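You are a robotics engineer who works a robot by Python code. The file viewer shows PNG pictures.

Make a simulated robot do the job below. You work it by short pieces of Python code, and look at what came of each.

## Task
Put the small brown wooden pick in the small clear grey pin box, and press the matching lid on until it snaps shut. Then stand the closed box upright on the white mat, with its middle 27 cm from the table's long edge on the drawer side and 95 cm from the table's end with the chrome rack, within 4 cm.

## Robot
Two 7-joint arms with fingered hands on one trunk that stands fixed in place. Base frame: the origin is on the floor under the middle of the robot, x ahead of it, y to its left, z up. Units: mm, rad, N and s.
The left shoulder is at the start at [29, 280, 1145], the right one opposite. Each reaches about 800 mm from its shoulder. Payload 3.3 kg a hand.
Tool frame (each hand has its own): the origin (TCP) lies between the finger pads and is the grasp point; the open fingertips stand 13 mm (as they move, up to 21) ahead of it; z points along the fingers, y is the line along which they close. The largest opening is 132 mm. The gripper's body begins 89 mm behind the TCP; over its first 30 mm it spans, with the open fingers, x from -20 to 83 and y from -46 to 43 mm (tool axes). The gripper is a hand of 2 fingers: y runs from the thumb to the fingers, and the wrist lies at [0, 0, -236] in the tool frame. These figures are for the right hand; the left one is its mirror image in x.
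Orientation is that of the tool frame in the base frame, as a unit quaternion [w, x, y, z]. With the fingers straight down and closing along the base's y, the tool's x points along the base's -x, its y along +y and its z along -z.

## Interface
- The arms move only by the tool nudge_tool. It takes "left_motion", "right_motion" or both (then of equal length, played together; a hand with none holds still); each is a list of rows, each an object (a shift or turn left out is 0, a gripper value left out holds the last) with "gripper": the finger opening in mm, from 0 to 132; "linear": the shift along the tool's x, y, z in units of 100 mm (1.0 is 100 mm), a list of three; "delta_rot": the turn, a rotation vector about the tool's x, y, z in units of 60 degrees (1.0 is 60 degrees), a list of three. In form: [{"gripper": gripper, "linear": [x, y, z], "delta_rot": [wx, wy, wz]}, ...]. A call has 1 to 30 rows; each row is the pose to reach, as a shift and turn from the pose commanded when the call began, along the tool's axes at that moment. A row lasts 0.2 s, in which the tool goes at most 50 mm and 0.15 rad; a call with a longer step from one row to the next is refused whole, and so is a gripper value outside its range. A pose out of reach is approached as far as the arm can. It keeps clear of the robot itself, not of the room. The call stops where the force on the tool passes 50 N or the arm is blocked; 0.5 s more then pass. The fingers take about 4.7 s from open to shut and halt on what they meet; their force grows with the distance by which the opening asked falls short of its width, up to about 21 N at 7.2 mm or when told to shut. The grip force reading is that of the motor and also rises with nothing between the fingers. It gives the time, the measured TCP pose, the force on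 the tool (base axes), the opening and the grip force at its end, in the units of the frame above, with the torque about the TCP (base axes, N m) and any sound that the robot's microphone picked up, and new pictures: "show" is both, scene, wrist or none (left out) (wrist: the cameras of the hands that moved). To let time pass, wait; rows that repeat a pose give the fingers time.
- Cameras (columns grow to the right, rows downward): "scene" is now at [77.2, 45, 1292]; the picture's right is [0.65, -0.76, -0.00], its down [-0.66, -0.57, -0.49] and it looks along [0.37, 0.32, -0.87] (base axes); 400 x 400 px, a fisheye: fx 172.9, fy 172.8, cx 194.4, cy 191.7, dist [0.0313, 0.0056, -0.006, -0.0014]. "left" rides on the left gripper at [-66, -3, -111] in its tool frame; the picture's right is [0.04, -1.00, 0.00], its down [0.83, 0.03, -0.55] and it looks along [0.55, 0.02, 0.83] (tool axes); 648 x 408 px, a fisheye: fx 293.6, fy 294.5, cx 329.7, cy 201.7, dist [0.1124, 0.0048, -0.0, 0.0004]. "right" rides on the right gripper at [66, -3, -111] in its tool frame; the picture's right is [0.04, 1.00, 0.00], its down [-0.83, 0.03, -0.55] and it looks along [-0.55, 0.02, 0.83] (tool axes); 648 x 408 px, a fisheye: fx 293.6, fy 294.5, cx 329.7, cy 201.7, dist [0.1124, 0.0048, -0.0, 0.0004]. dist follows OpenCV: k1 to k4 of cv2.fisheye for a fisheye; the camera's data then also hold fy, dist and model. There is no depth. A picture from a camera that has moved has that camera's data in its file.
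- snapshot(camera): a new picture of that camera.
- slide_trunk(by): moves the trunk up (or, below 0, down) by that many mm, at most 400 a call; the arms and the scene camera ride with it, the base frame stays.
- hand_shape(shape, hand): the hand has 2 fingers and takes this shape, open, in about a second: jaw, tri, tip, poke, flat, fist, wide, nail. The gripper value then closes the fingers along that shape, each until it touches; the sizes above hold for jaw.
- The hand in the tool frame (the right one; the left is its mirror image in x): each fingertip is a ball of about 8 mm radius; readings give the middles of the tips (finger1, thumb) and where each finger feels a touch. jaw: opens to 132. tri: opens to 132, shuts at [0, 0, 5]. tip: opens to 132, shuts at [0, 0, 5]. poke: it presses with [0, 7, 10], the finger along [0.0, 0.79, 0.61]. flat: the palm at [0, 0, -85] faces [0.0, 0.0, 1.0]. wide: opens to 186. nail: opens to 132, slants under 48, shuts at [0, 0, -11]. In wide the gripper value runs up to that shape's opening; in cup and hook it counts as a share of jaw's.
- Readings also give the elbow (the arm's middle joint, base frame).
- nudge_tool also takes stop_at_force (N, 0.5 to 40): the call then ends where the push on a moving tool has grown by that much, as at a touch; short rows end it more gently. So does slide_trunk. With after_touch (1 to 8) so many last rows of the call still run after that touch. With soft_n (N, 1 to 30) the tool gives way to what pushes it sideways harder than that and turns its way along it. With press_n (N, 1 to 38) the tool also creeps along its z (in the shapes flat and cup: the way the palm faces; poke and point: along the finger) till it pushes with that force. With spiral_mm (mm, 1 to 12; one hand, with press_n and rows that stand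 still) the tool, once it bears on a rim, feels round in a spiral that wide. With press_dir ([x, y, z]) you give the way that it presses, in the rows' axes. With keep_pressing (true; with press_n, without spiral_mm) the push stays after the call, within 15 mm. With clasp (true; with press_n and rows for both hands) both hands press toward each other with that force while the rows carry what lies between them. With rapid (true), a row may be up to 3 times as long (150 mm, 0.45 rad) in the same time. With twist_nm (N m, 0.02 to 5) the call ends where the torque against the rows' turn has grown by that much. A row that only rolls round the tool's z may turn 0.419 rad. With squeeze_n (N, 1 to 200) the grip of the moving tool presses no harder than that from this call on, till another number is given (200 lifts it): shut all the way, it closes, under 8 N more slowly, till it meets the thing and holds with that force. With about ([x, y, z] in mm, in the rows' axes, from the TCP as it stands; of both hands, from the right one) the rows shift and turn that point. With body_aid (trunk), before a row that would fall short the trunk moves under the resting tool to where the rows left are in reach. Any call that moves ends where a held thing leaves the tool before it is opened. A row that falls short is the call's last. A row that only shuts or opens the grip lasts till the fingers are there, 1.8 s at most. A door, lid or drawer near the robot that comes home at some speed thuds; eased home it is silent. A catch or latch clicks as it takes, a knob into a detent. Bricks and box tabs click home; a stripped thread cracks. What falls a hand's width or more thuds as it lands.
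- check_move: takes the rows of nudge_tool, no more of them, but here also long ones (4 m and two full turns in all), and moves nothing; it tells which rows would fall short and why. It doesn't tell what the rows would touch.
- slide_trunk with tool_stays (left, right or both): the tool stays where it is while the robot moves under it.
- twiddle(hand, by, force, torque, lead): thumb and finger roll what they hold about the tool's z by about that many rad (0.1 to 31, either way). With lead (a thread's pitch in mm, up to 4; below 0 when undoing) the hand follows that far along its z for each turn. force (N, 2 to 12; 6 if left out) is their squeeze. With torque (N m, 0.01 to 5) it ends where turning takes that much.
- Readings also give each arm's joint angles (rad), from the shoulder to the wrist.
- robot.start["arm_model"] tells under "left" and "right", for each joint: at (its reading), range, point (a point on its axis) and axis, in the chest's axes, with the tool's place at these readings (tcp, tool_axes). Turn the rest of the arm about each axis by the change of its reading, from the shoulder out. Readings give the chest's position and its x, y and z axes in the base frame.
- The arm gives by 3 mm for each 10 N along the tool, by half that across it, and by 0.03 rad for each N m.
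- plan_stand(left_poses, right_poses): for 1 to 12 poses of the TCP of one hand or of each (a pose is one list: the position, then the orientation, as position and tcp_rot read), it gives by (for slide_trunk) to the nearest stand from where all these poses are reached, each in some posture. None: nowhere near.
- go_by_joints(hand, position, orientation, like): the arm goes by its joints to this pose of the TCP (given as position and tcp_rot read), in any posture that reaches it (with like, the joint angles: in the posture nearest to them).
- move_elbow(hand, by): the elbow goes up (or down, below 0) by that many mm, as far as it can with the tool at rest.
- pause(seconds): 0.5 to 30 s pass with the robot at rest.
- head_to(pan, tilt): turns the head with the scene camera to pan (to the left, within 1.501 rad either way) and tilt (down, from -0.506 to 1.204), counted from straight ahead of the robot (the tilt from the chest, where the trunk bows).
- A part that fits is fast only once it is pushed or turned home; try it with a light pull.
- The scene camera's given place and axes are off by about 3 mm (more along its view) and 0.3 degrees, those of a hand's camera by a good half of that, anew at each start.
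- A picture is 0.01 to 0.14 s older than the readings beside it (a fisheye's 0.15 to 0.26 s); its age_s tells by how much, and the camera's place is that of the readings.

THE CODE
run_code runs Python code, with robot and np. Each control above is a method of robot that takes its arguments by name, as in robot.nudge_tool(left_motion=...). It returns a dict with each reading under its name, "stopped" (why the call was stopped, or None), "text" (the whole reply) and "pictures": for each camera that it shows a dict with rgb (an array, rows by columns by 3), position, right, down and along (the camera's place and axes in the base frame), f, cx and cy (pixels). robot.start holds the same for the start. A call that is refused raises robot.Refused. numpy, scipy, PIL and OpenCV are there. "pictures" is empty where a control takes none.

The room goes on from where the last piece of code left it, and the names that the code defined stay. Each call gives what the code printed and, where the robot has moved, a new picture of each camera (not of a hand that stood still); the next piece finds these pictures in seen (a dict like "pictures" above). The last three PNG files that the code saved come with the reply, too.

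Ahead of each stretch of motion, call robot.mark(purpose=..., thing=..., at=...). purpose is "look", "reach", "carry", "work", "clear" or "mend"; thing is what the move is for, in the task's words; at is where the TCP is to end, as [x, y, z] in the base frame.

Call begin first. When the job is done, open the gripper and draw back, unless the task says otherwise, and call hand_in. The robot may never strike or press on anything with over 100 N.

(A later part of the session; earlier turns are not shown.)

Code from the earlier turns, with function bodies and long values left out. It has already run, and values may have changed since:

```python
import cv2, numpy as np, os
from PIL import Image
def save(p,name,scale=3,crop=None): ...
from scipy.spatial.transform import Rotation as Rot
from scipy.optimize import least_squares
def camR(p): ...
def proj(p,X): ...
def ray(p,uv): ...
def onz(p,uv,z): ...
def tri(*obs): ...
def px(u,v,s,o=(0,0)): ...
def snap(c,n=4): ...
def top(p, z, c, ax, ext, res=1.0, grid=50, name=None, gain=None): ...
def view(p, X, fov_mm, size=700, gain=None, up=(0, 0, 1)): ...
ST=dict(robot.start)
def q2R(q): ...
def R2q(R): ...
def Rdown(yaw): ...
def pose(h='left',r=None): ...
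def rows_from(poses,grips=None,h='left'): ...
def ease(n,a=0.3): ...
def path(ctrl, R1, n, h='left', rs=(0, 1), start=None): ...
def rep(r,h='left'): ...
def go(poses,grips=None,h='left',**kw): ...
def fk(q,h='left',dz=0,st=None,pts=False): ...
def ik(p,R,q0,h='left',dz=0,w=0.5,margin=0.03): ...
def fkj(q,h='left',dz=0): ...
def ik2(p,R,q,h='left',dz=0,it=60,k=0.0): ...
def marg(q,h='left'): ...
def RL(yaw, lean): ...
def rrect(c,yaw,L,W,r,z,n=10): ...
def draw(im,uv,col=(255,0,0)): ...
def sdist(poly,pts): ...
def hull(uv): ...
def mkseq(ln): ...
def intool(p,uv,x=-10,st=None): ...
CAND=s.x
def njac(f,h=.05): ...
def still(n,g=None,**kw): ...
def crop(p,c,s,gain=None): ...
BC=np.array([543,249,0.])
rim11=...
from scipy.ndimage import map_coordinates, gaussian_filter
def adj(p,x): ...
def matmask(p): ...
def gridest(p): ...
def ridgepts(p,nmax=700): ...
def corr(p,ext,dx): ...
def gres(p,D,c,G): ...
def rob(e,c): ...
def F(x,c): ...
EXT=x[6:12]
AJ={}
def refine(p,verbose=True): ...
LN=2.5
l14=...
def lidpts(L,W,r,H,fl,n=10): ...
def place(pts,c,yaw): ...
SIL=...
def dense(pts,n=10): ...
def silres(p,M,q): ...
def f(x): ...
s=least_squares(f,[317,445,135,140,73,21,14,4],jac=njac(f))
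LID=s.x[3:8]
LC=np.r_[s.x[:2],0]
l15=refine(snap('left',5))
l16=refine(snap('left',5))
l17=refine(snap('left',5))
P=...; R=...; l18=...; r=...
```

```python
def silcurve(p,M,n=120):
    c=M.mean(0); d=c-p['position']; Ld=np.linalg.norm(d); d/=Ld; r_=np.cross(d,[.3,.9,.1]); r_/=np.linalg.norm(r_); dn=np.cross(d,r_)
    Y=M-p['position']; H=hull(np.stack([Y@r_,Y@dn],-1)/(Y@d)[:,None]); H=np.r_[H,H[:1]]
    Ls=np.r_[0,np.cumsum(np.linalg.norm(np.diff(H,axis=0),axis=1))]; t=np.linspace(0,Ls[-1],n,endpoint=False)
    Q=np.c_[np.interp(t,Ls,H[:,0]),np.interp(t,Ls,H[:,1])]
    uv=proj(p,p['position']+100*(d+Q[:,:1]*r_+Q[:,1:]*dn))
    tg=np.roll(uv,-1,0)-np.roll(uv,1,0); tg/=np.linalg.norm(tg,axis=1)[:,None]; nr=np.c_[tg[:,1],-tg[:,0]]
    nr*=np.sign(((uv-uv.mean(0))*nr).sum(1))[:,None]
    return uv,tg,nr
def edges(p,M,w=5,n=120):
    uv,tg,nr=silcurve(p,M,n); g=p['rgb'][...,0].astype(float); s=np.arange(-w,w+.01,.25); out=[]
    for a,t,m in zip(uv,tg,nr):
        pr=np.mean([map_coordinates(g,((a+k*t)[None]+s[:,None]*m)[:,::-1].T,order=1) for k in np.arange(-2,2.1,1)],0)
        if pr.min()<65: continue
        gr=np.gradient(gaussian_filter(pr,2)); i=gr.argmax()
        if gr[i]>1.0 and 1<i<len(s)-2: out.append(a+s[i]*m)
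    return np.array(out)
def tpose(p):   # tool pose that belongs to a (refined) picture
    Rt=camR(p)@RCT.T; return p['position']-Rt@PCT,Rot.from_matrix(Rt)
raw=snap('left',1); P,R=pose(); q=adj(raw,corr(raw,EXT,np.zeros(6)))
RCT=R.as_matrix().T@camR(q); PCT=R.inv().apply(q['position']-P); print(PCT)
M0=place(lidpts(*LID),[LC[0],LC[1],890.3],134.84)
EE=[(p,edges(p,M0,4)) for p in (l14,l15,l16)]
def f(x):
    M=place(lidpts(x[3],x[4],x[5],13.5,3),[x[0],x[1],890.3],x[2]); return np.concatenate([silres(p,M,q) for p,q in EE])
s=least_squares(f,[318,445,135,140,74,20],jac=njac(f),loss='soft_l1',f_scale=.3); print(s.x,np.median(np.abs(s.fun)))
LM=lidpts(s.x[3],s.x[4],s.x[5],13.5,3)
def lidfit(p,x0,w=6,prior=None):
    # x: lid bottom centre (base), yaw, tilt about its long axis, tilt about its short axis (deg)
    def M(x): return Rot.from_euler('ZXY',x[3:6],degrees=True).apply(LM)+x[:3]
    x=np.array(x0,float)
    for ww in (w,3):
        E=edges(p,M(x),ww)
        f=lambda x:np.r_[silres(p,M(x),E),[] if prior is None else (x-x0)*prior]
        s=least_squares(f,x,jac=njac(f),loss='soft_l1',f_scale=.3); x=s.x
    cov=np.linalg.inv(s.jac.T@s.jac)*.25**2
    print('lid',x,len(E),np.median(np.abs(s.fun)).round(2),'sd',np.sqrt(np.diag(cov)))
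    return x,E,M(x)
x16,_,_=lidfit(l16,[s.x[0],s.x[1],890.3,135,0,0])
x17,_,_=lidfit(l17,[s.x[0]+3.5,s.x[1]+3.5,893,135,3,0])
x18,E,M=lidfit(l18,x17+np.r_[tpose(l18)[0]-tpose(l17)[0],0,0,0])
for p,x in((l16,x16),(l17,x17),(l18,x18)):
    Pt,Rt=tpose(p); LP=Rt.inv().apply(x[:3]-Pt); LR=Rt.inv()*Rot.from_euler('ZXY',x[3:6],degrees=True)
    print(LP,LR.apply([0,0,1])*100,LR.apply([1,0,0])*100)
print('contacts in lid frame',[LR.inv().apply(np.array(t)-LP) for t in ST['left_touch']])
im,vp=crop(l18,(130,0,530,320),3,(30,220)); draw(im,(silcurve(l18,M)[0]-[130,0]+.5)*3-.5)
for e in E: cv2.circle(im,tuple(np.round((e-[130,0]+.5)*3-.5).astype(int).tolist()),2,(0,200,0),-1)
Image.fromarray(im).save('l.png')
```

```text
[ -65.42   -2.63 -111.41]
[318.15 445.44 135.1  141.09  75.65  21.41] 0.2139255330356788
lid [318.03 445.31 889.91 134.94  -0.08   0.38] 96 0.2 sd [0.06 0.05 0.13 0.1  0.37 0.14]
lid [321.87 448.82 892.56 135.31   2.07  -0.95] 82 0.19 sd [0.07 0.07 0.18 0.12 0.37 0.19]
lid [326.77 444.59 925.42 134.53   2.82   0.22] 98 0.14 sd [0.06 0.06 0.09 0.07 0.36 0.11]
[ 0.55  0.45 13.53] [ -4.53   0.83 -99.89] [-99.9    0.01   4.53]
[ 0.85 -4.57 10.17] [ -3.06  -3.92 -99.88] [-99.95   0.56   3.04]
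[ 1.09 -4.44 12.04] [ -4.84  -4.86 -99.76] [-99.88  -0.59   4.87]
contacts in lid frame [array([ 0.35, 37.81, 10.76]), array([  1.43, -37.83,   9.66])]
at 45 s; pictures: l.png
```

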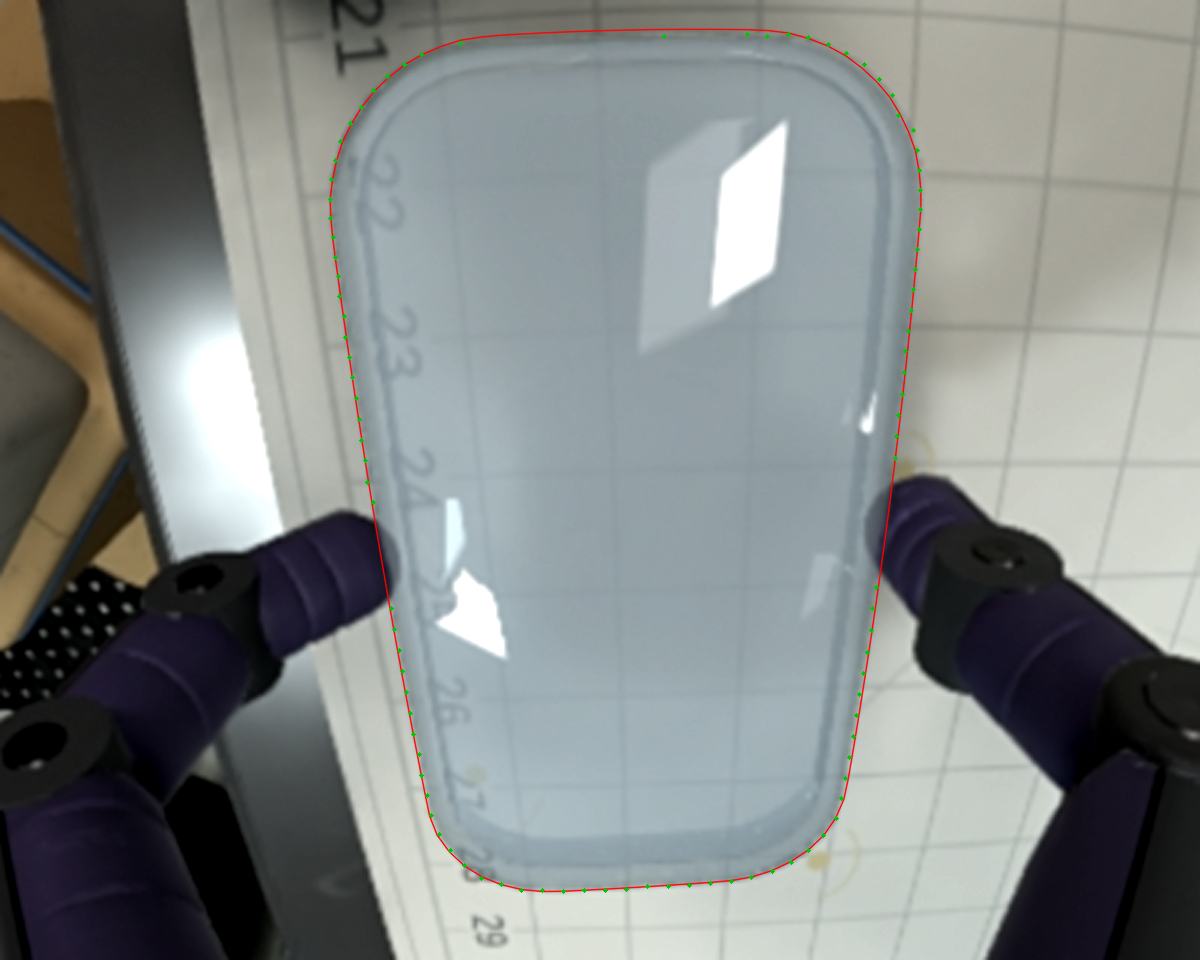

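```python
rim13=np.array([px(u_,v,3,(190,0)) for u_,v in [(310,71),(430,67),(550,64),(630,88),(675,145),(692,220),(688,340),(679,450),(671,520),(643,735),(627,820),(580,866),(500,877),(360,880),(290,862),(258,790),(243,700),(212,540),(185,380),(165,240),(180,160),(230,98)]])
for n,rim in(('l11',rim11),('l13',rim13)):
  for z in (943,944.5,946):
    Q=onz(AJ[n],rim,z)[:,:2]
    f=lambda x:sdist(rrect(x[:2],x[2],x[3],x[4],x[5],0)[:,:2],Q)
    s=least_squares(f,[542,250,54,128,63,18],jac=njac(f)); print(n,z,s.x,np.abs(s.fun).max().round(2))
    if z==944.5: BOX=s.x
LP=np.array([0.9,-4.5,11.0])
zl=np.array([-np.sin(np.radians(2.4)),-np.sin(np.radians(3.1)),-1]); zl/=np.linalg.norm(zl)
xl=np.array([-1,0,0.]); xl-=zl*(xl@zl); xl/=np.linalg.norm(xl)
LR=Rot.from_matrix(np.array([xl,np.cross(zl,xl),zl]).T)
def forlid(c,yaw):
    Rt=Rot.from_euler('z',yaw,degrees=True)*LR.inv(); return np.array(c)-Rt.apply(LP),Rt
T,RT=forlid([BOX[0],BOX[1],957],BOX[2]); print(T)
P,R=pose()
ps=path([P+[25,-15,60],[440,380,1005],T+[-25,30,30],T],RT,22,rs=(.1,.95))
print(np.array([np.r_[p,(R_.apply(LR.apply(LM)+LP)+p)[:,2].min(),np.linalg.norm((R_.apply(LR.apply(LM)+LP)+p)[:,:2]-CAND[:2],axis=1).min()-33] for p,R_ in ps]))
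c=robot.check_move(left_motion=rows_from(ps+[(T-[0,0,28],RT)]))['text']; print(c)
```

```text
l11 943 [541.47 248.34  54.4  129.02  63.58  16.9 ] 0.47
l11 944.5 [541.95 248.93  54.4  127.48  62.83  16.7 ] 0.46
l11 946 [542.42 249.52  54.4  125.95  62.07  16.49] 0.46
l13 943 [541.03 247.86  54.1  129.61  63.9   17.44] 1.14
l13 944.5 [541.53 248.54  54.1  127.82  63.02  17.2 ] 1.12
l13 946 [542.03 249.22  54.1  126.03  62.14  16.96] 1.11
[537.67 251.89 967.77]
[[324.43 441.61 943.01 929.77  18.08]
 [327.19 439.99 948.42 935.18  21.28]
 [332.51 436.89 956.4  943.16  27.44]
 [340.89 431.94 965.47 952.24  37.17]
 [352.15 425.03 974.11 961.1   50.8 ]
 [365.41 416.43 981.33 968.49  67.52]
 [379.52 406.7  986.82 974.02  86.12]
 [393.72 396.28 990.75 978.01 105.43]
 [407.8  385.33 993.43 980.78 125.34]
 [421.67 373.92 995.11 982.57 145.62]
 [435.29 362.11 995.94 983.53 166.19]
 [448.61 349.94 996.01 983.75 187.03]
 [461.63 337.46 995.38 983.29 208.01]
 [474.31 324.69 994.07 982.17 229.16]
 [486.66 311.69 992.05 980.36 250.37]
 [498.61 298.52 989.26 977.8  271.57]
 [509.78 285.69 985.67 974.44 291.98]
 [519.57 274.04 981.42 970.41 310.33]
 [527.49 264.38 976.8  965.99 325.62]
 [533.2  257.34 972.37 961.6  334.93]
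 [536.57 253.22 969.03 958.26 339.94]
 [537.67 251.89 967.77 957.   341.56]]
every row is in reach
left fingertips at the last pose, as now bent (base frame): [[506.0, 275.0, 936.0], [576.0, 224.0, 936.0]]
at 45 s; pictures: scene
```

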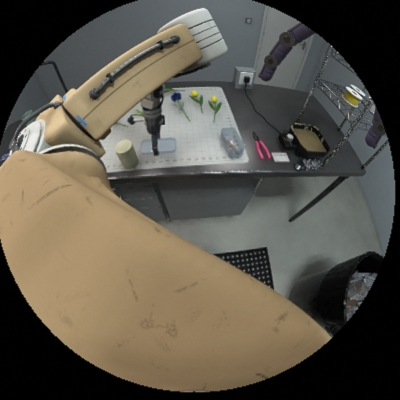

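```python
robot.mark(purpose='carry',thing='matching lid',at=(T-[0,0,18]).tolist())
ps=path([P+[25,-15,50],[440,380,990],T+[-25,30,20],T],RT,22,rs=(.1,.95))
r=go(ps)
l19=refine(snap('left',6)); r19=snap('right',6); s19=snap('scene',4)
Image.fromarray(crop(l19,(200,0,470,320),4.5,(40,200))[0]).save('l.png')
Image.fromarray(np.hstack([view(s19,BC+[0,0,945],220,700)[0],view(r19,BC+[0,0,945],220,700)[0]])).save('s.png')
Pt,Rt=tpose(l19); print(Pt,Pt+Rt.apply(LP),(Rt*LR).as_euler('ZXY',degrees=True))
```

```text
t 50.0 stopped None pos [538.  252.4 966.9] yaw/tilt [54.16 -4.1   0.04]
{'force': [0.4, -0.1, -0.8], 'moment': [0.01, -0.03, -0.01], 'opening': 70.2, 'finger_force': 8.0, 'shape': 'nail', 'fingertips': [[0.3, 39.0, 0.0], [0.3, -48.5, 5.4]], 'touch': [[0.6, 33.7, 0.1], [-0.1, -42.3, 4.3]], 'joint angles': [1.819, -0.288, 2.278, 0.908, 1.112, 0.518, 0.258], 'elbow': [302.5, 217.7, 1301.7]}
{"left joints allow a turn about the tool's z of": [3.665, -2.967], 'trunk travel left (down, up)': [-537.0, 224.0], 'chest position': [7.7, 0.6, 1265.6], 'chest axes': [[0.9999, 0.0, -0.0164], [0.0, 1.0, -0.0009], [0.0164, 0.0009, 0.9999]], 'head pan, tilt': [0.71, 1.059]}
refine 900 [ 1.52 -1.46 -0.84  1.36  0.72  0.5 ] 0.13
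[538.5  250.7  967.01] [542.39 247.31 956.27] [54.11 -0.29  0.11]
at 50 s; pictures: scene, left, l.png, s.png
```

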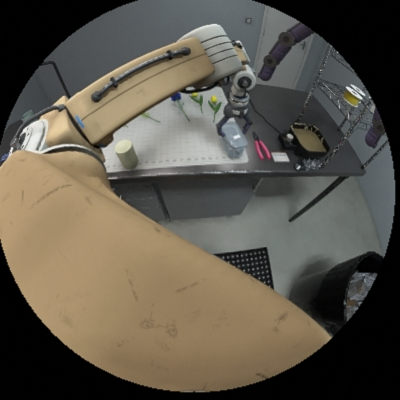

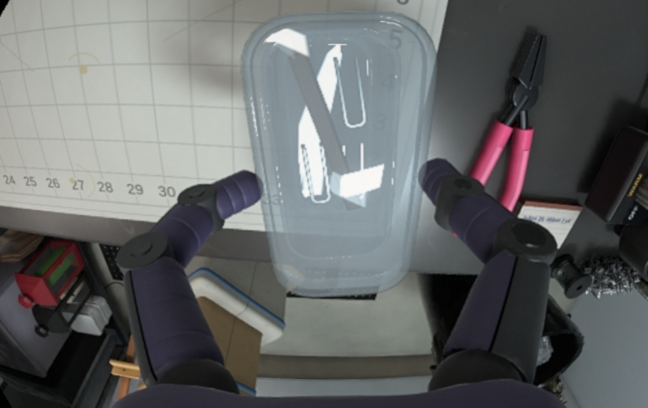

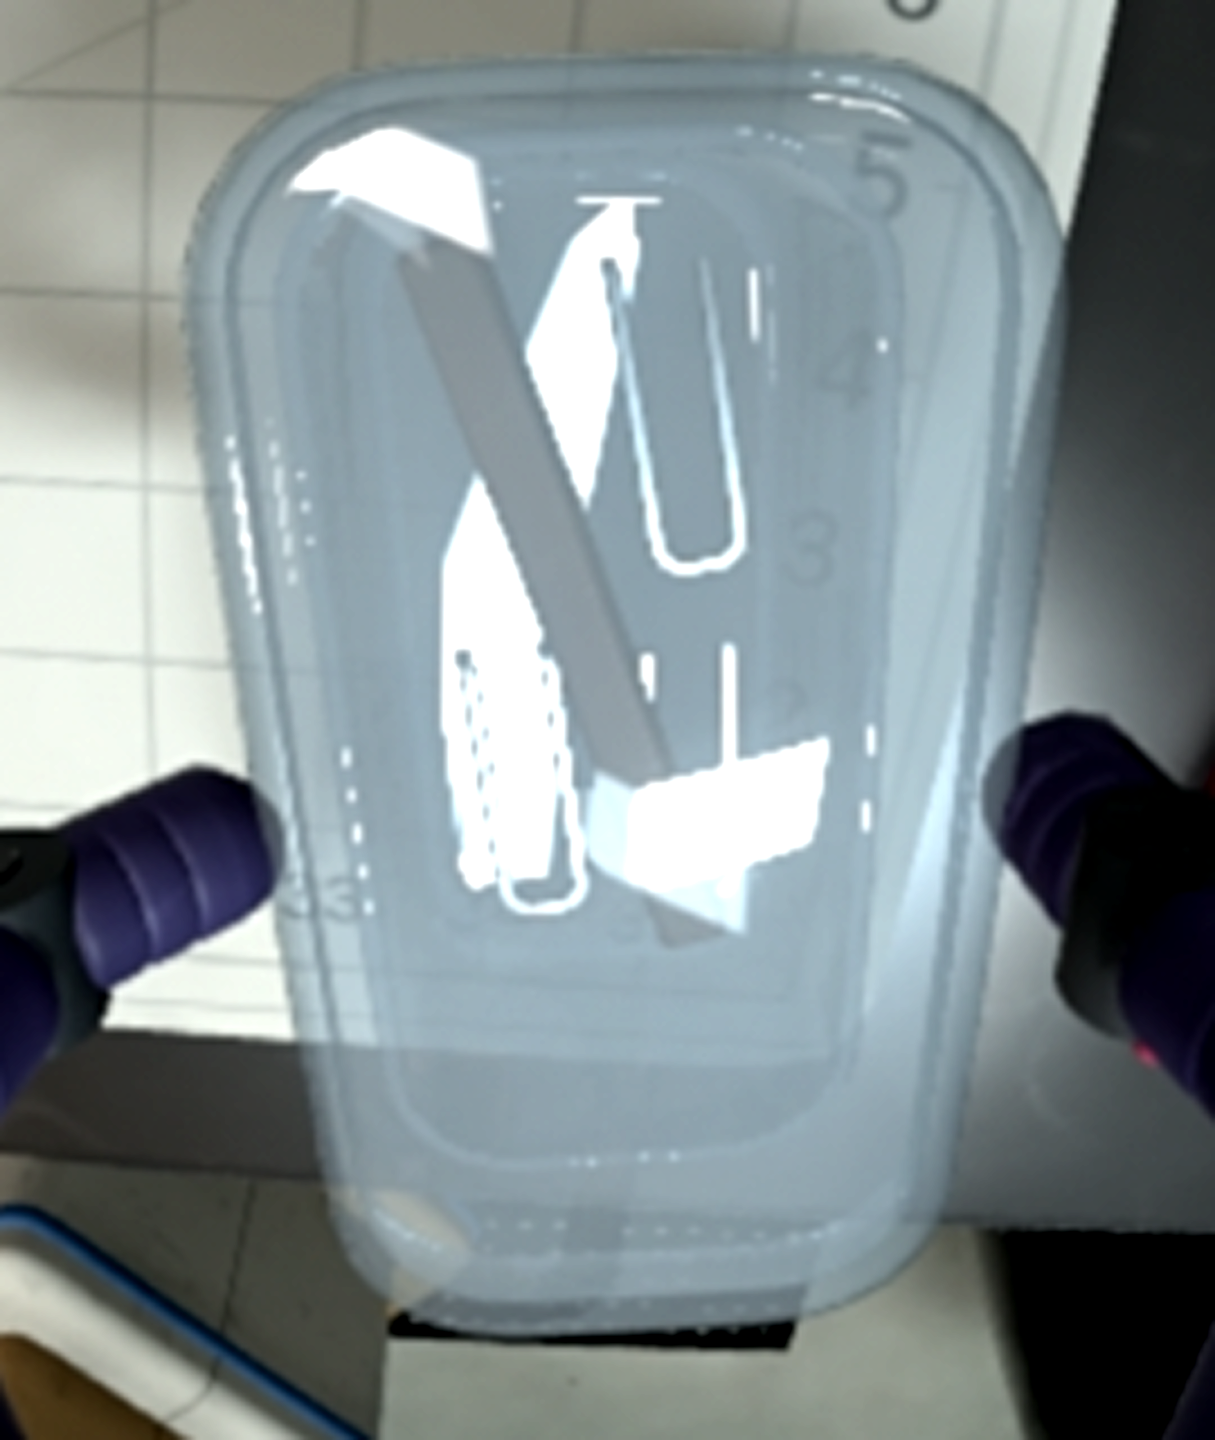

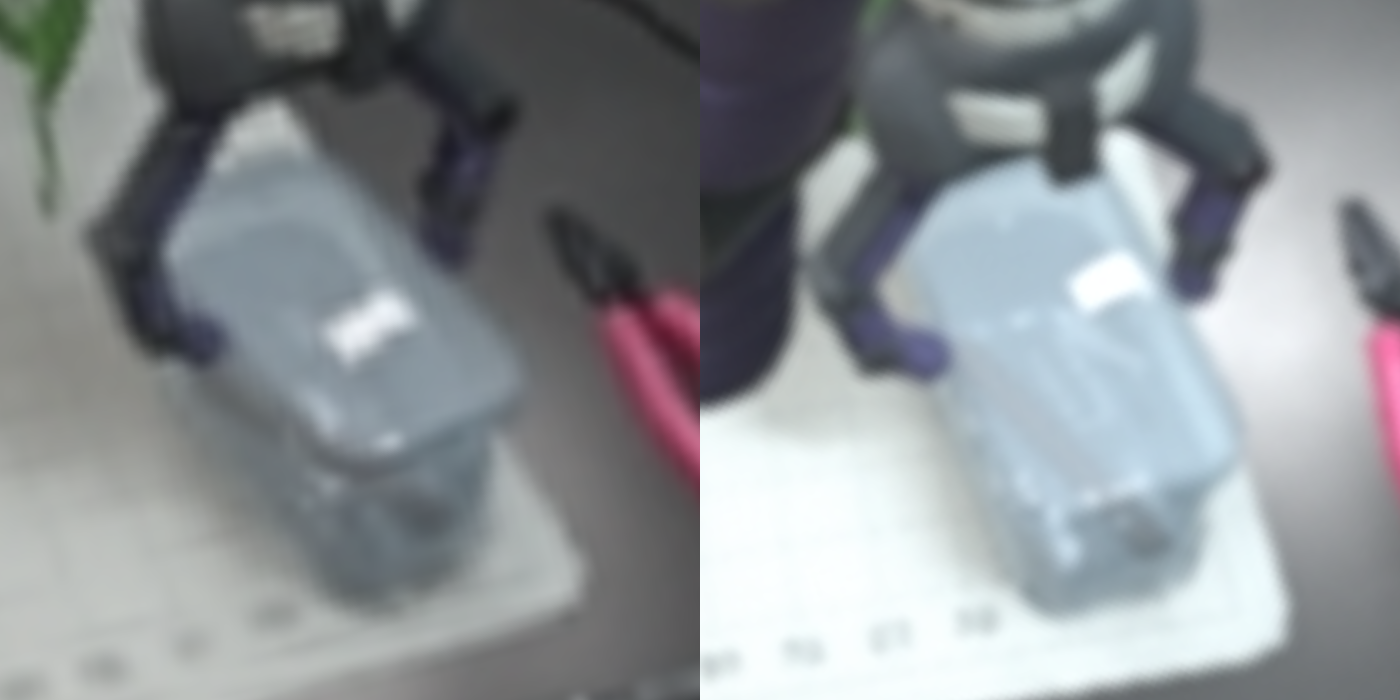

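```python
rim19=np.array([px(u_,v,4.5,(200,0)) for u_,v in [(560,126),(700,123),(830,150),(895,230),(900,330),(893,520),(878,740),(858,1020),(825,1115),(750,1153),(590,1166),(470,1162),(400,1108),(378,1030),(340,755),(296,470),(274,300),(292,215)]])
def rimfit(p,uv):
    f=lambda x:sdist(rrect(x[:2],x[2],127.6,62.9,17,0)[:,:2],onz(p,uv,x[3])[:,:2])
    s=least_squares(f,[542,250,54,944.5],jac=njac(f)); print('rim',s.x,np.abs(s.fun).max().round(2)); return s.x
B19=rimfit(l19,rim19)
x19,E,M=lidfit(l19,np.r_[Pt+Rt.apply(LP),(Rt*LR).as_euler('ZXY',degrees=True)],3,prior=np.array([0,0,.3,0,.5,.3]))
im,vp=crop(l19,(200,0,470,320),4.5,(100,170)); draw(im,vp(rrect(B19[:2],B19[2],127.6,62.9,17,B19[3]))); draw(im,(silcurve(l19,Rt.apply(LR.apply(LM)+LP)+Pt)[0]-[200,0]+.5)*4.5-.5,(0,200,0)); Image.fromarray(im).save('l.png')
```

```text
rim [541.86 248.86  54.61 943.91] 0.69
lid [542.2  246.86 955.34  53.41  -1.22   0.14] 66 0.23 sd [0.07 0.08 0.23 0.12 1.05 0.25]
at 50 s; pictures: l.png
```

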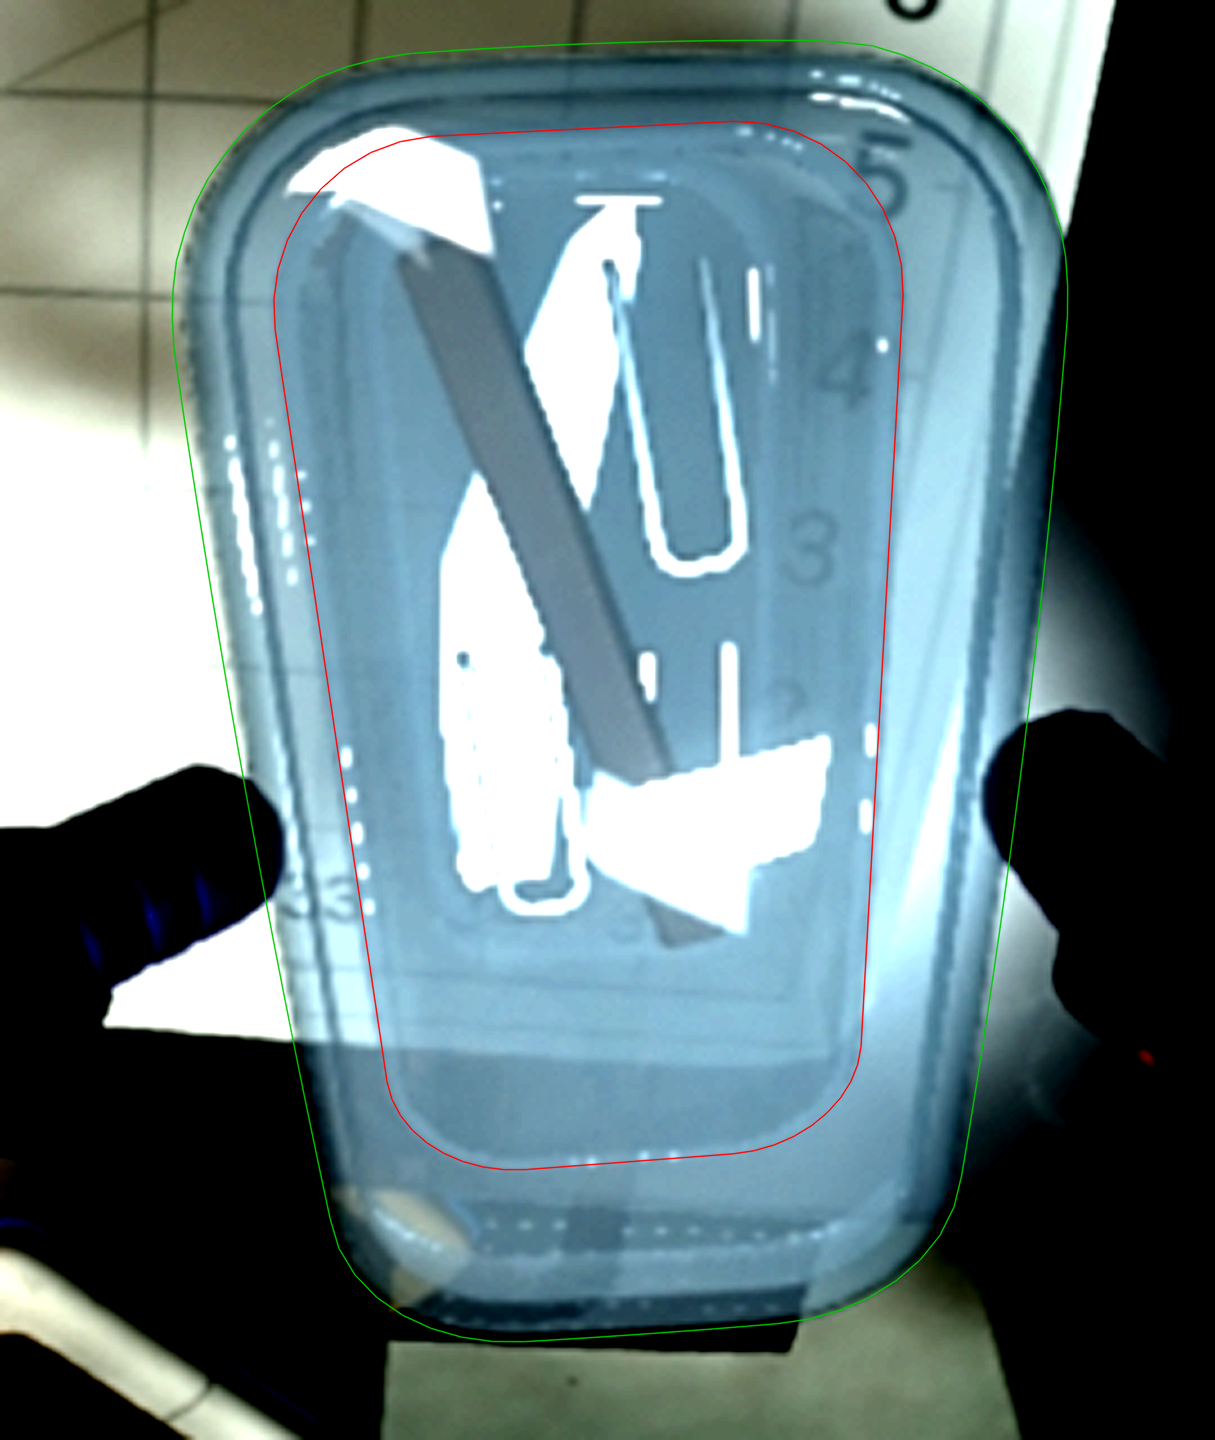

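```python
P,R=pose()
r=go(path([P+[-.5,1.8,-3],P+[-.5,1.8,-9]],Rot.from_euler('z',.8,degrees=True)*R,4))
l20=refine(snap('left',6))
Pt,Rt=tpose(l20); print(Pt,Pt+Rt.apply(LP),(Rt*LR).as_euler('ZXY',degrees=True))
x20,E,M=lidfit(l20,np.r_[Pt+Rt.apply(LP),(Rt*LR).as_euler('ZXY',degrees=True)],3,prior=np.array([0,0,.3,0,.5,.3]))
im,vp=crop(l20,(200,0,470,320),4.5,(90,170)); Image.fromarray(im).save('r.png'); draw(im,vp(rrect(B19[:2],54.4,127.6,62.9,17,B19[3]))); Image.fromarray(im).save('l.png')
```

```text
t 51.3 stopped None pos [535.1 253.3 957. ] yaw/tilt [54.57 -4.1   0.05]
{'force': [-0.8, -0.6, -0.5], 'moment': [0.0, 0.02, 0.0], 'opening': 70.2, 'finger_force': 8.0, 'shape': 'nail', 'fingertips': [[0.3, 39.0, 0.0], [0.3, -48.5, 5.4]], 'touch': [[-0.1, 32.8, -0.1], [-0.3, -41.0, 3.5]], 'joint angles': [1.799, -0.288, 2.276, 0.909, 1.098, 0.504, 0.258], 'elbow': [302.8, 217.2, 1298.0]}
{"left joints allow a turn about the tool's z of": [3.665, -2.967], 'trunk travel left (down, up)': [-537.0, 224.0], 'chest position': [7.7, 0.6, 1265.6], 'chest axes': [[0.9999, 0.0, -0.0164], [0.0, 1.0, -0.001], [0.0164, 0.001, 0.9999]], 'head pan, tilt': [0.71, 1.059]}
refine 900 [ 0.27 -0.82  1.25  1.35 -1.37 -0.01] 0.15
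[535.97 252.77 958.2 ] [539.87 249.4  947.45] [54.58 -0.25  0.14]
lid [539.71 248.96 946.37  54.04  -1.09   0.29] 75 0.2 sd [0.07 0.08 0.21 0.1  0.97 0.19]
at 51 s; pictures: scene, left, r.png, l.png
```

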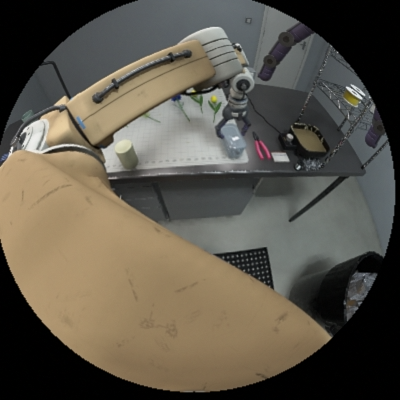

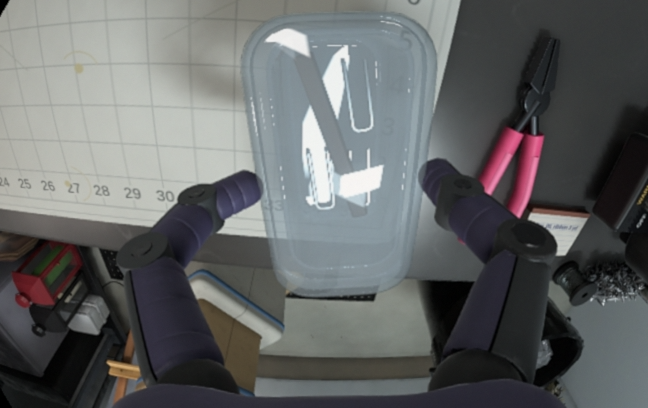

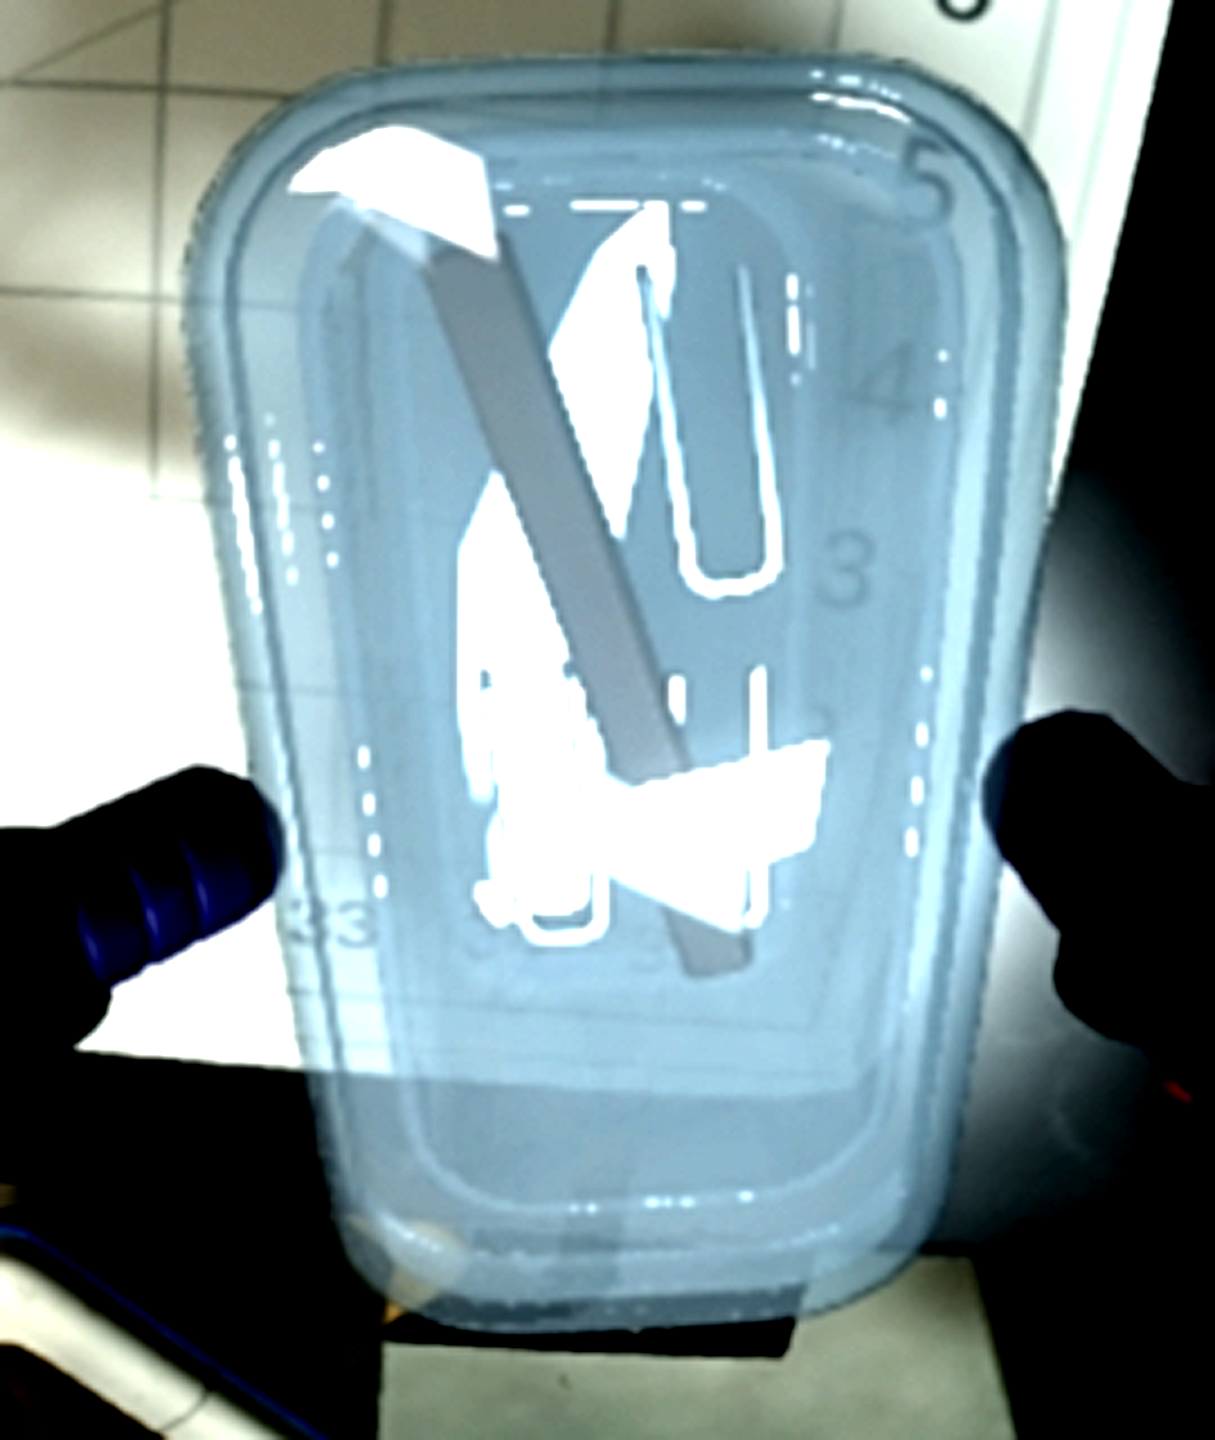

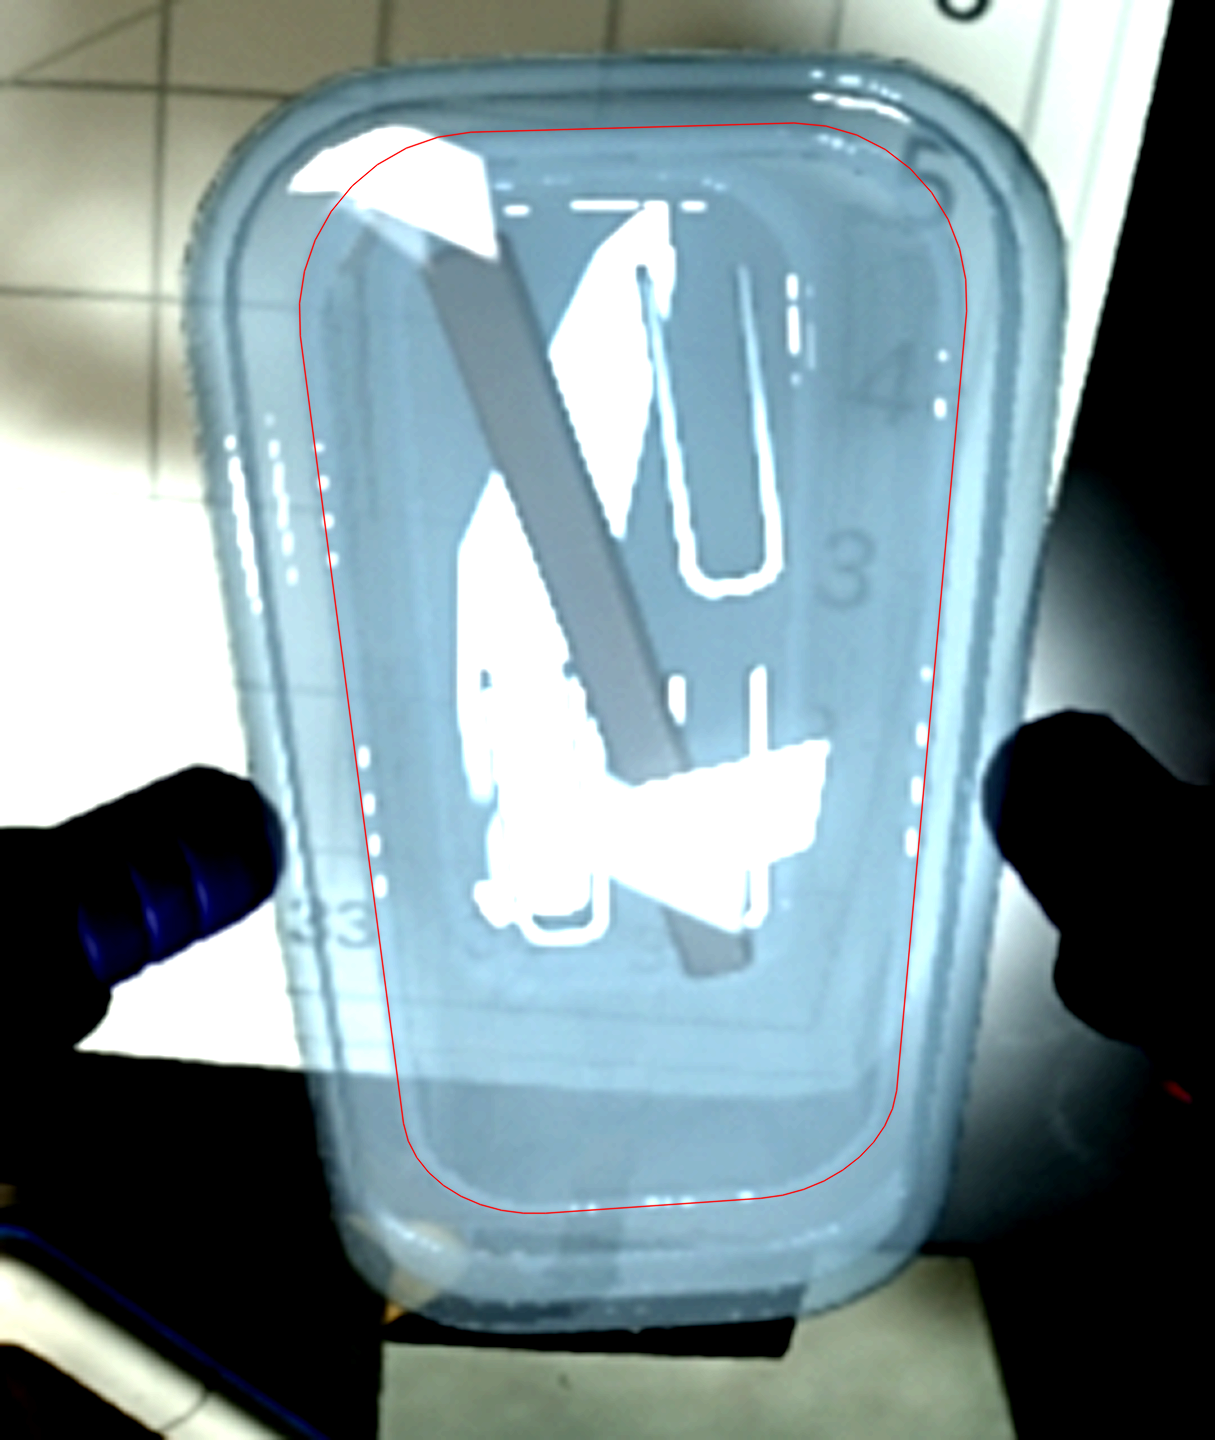

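```python
P,R=pose()
r=go([(P+[1.7,-.3,-z],R) for z in (1,3.5,6,8.5,11,13,15)],stop_at_force=3)
l21=refine(snap('left',6)); r21=snap('right',6); s21=snap('scene',4)
Pt,Rt=tpose(l21); print(Pt,Pt+Rt.apply(LP),(Rt*LR).as_euler('ZXY',degrees=True))
x21,E,M=lidfit(l21,np.r_[Pt+Rt.apply(LP),(Rt*LR).as_euler('ZXY',degrees=True)],4,prior=np.array([0,0,.1,0,.3,.1]))
im,vp=crop(l21,(200,0,470,320),4.5,(90,170)); Image.fromarray(im).save('l.png')
Image.fromarray(np.hstack([view(s21,BC+[0,0,935],220,700)[0],view(r21,BC+[0,0,935],220,700)[0]])).save('s.png')
```

```text
t 53.3 stopped stopped in row 7 (left hand): the force on the tool changed by as much as was asked; the commanded pose now lies on the row's line, as far along as the tool got pos [537.7 253.8 945.4] yaw/tilt [54.57 -4.1   0.05]
{'force': [-0.3, -0.1, 1.7], 'moment': [0.03, 0.01, -0.01], 'opening': 69.8, 'finger_force': 7.4, 'shape': 'nail', 'fingertips': [[0.0, 37.8, -1.8], [0.3, -48.5, 5.4]], 'touch': [[0.2, 33.0, -0.6], [-0.3, -42.4, 3.6]], 'joint angles': [1.745, -0.279, 2.215, 0.838, 1.138, 0.468, 0.318], 'elbow': [308.1, 222.0, 1284.0]}
{"left joints allow a turn about the tool's z of": [3.84, -2.967], 'trunk travel left (down, up)': [-537.0, 224.0], 'chest position': [7.7, 0.5, 1265.3], 'chest axes': [[0.9999, 0.0, -0.0165], [0.0, 1.0, -0.0009], [0.0165, 0.0009, 0.9999]], 'head pan, tilt': [0.71, 1.059], 'stopped in row 7 (left hand)': "the force on the tool changed by as much as was asked; the commanded pose now lies on the row's line, as far along as the tool got"}
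refine 900 [ 0.22  0.44  0.02  1.44 -1.73 -2.29] 0.14
[537.77 253.07 946.  ] [541.66 249.71 935.25] [54.58 -0.19  0.17]
lid [541.41 249.11 934.44  54.08  -0.65   0.41] 80 0.21 sd [0.07 0.08 0.15 0.09 0.68 0.18]
at 53 s; pictures: scene, left, l.png, s.png
```

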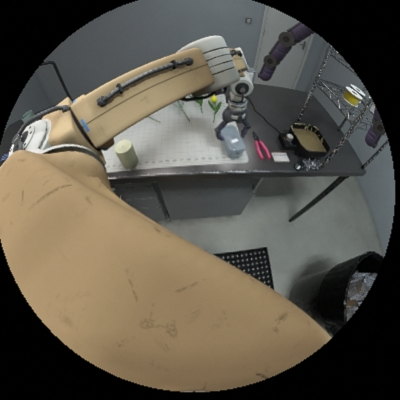

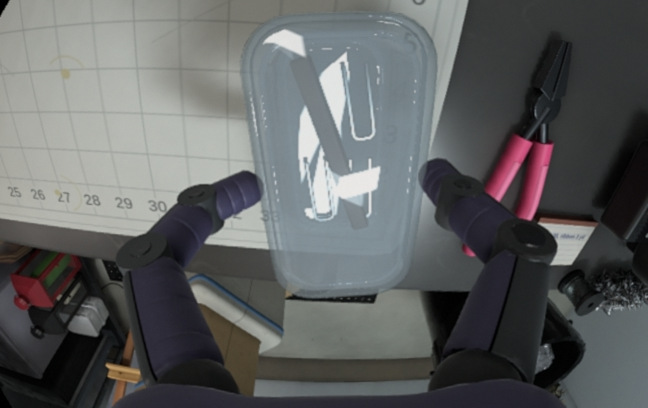

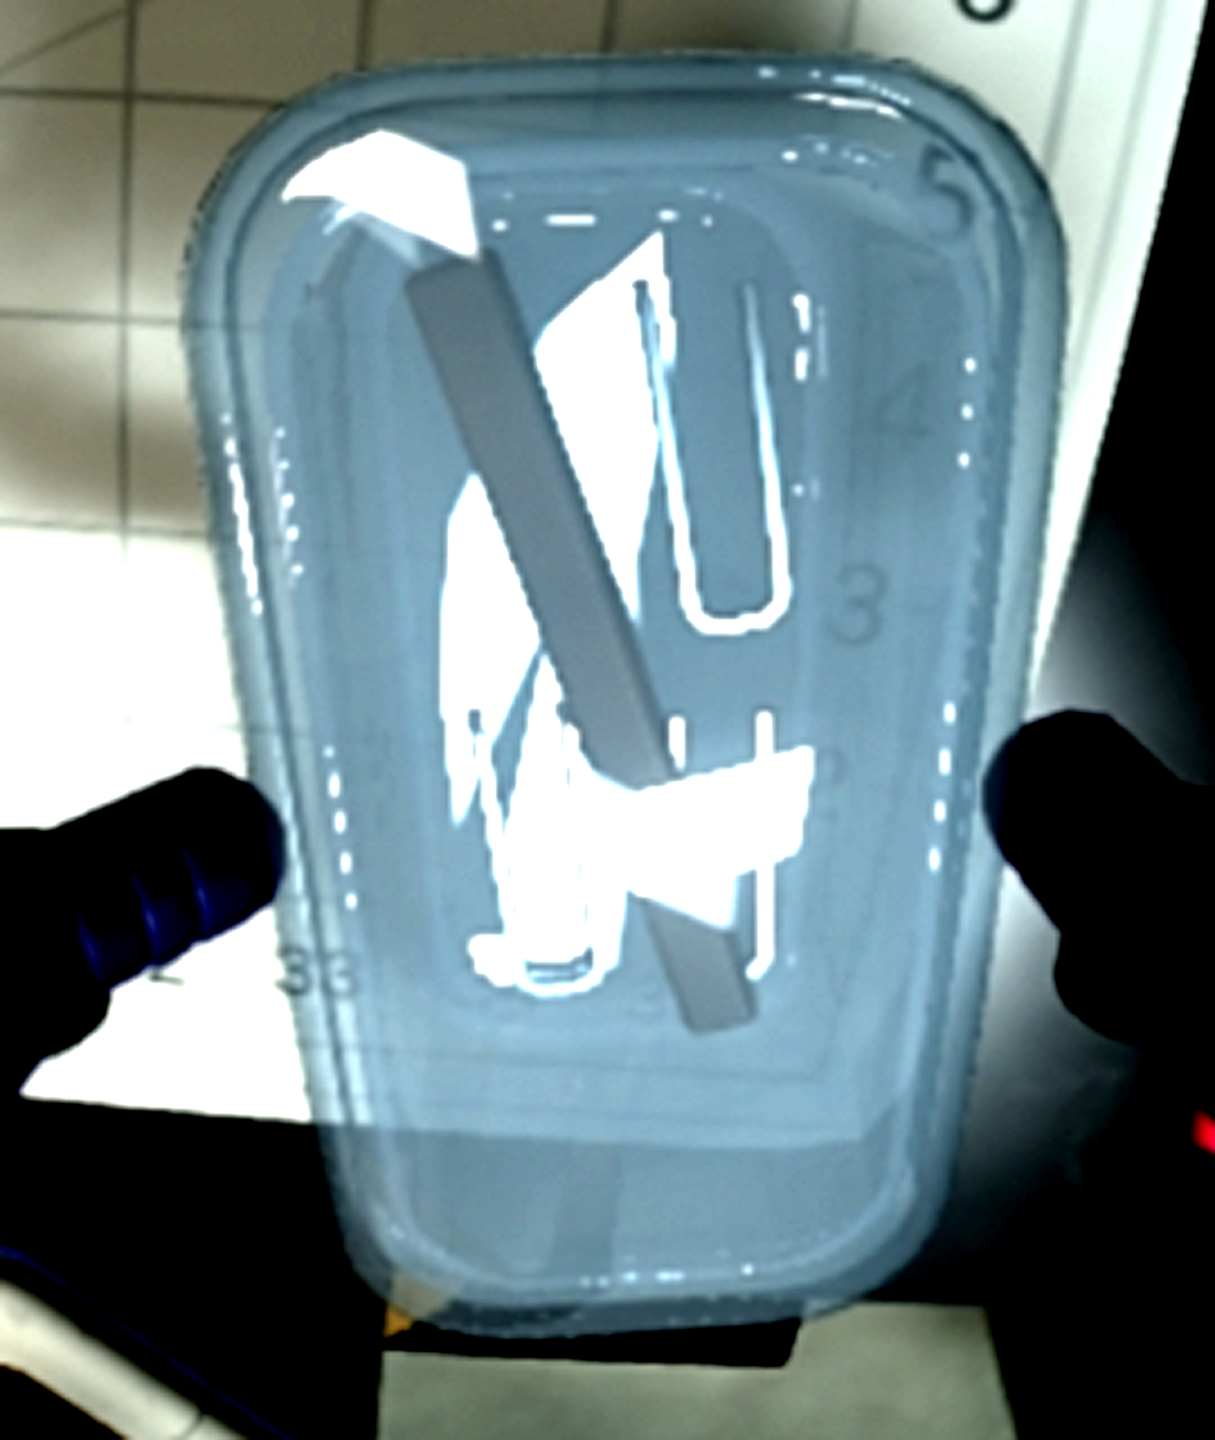

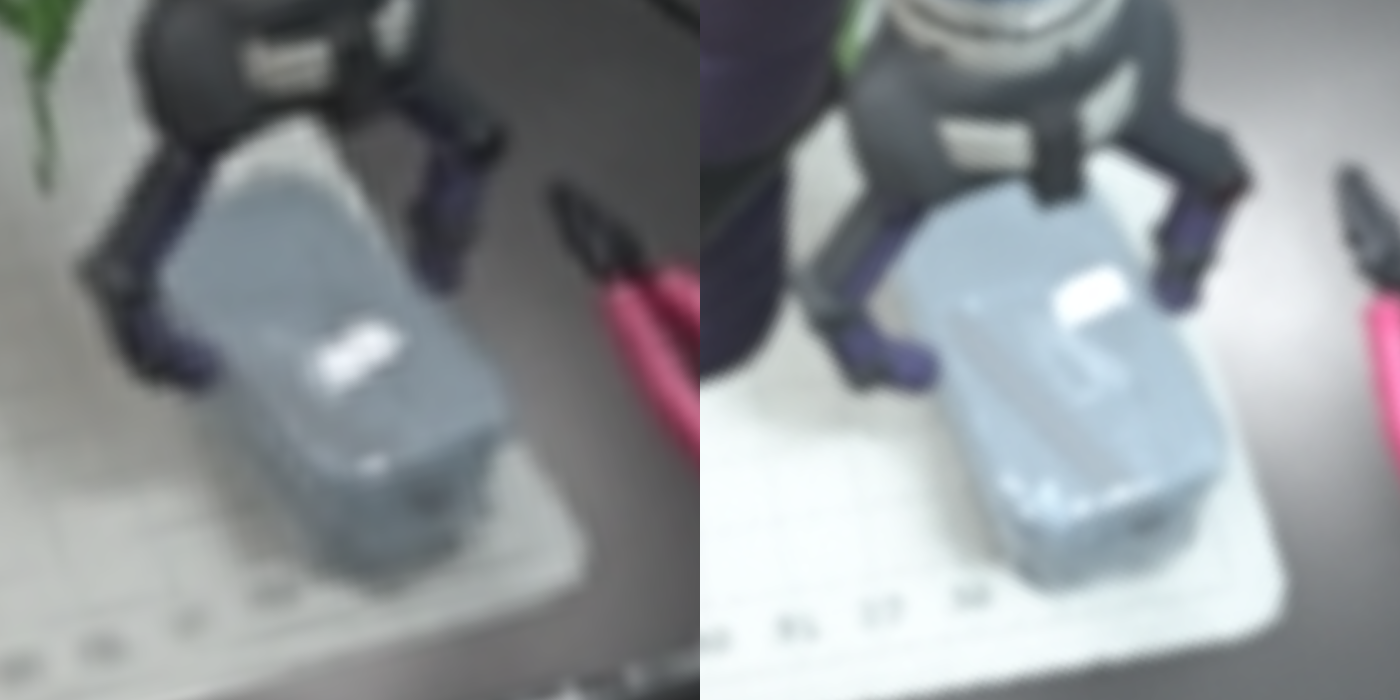

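```python
robot.mark(purpose='work',thing='matching lid',at=[541.5,249,952])
r=still(1,90)
P,R=pose()
RP=RL(54.4,2)*Rot.from_euler('x',0,degrees=True)
T=np.array([541.3,249.3,967.5])
ps=path([P+[1,-1,18],T],RP,5)
c=robot.check_move(left_motion=rows_from(ps+[(T-[0,0,35],RP)]))['text']; print(c)
if c.startswith('every'):
    r=go(ps+[ps[-1]],[90,90,90,90,32,32],squeeze_n=200)
    l22=refine(snap('left',6))
    x22,E,M=lidfit(l22,x21,6,prior=np.array([0,0,.1,0,.3,.1]))
    Image.fromarray(crop(l22,(200,0,470,320),4,(40,200))[0]).save('l.png')
    Pt,Rt=tpose(l22); print([Pt+Rt.apply(t) for t in ST['left_fingertips']])
```

```text
t 54.5 stopped None pos [537.8 253.9 945.2] yaw/tilt [54.57 -4.1   0.05]
{'force': [0.4, 0.6, 1.1], 'mean force': [-0.06, -0.01, 0.45], 'moment': [-0.01, 0.0, 0.01], 'opening': 88.6, 'finger_force': 0.0, 'shape': 'nail', 'fingertips': [[0.0, 53.1, 4.8], [0.0, -53.7, 5.1]], 'joint angles': [1.744, -0.279, 2.213, 0.841, 1.138, 0.466, 0.316], 'elbow': [308.1, 222.0, 1284.0]}
{"left joints allow a turn about the tool's z of": [3.84, -2.967], 'trunk travel left (down, up)': [-537.0, 224.0], 'chest position': [7.7, 0.6, 1265.3], 'chest axes': [[0.9999, 0.0, -0.0165], [0.0, 1.0, -0.001], [0.0165, 0.001, 0.9999]], 'head pan, tilt': [0.71, 1.059]}
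every row is in reach
left fingertips at the last pose, as now bent (base frame): [[498.0, 280.0, 928.0], [586.0, 218.0, 928.0]]
t 56.9 stopped None pos [542.2 248.7 967.2] yaw/tilt [54.68 -0.79  1.96]
{'force': [0.7, -1.2, 1.1], 'moment': [0.02, -0.01, 0.03], 'opening': 30.0, 'finger_force': 0.1, 'shape': 'nail', 'fingertips': [[0.6, 20.0, -12.5], [-0.4, -23.0, -12.1]], 'joint angles': [1.751, -0.171, 2.389, 0.607, 1.162, 0.752, 0.419], 'elbow': [311.5, 247.4, 1286.4]}
{"left joints allow a turn about the tool's z of": [3.665, -2.793], 'trunk travel left (down, up)': [-537.0, 224.0], 'chest position': [7.8, 0.6, 1265.3], 'chest axes': [[0.9999, 0.0, -0.0165], [0.0, 1.0, -0.001], [0.0165, 0.001, 0.9999]], 'head pan, tilt': [0.71, 1.059]}
refine 900 [-0.11 -0.39 -0.03  1.63  0.41  0.1 ] 0.12
lid [541.49 249.1  934.52  54.01   0.34   0.33] 78 0.14 sd [0.07 0.09 0.15 0.09 0.9  0.22]
[array([524.57, 258.87, 980.71]), array([560.22, 234.81, 980.12])]
at 57 s; pictures: scene, left, l.png
```

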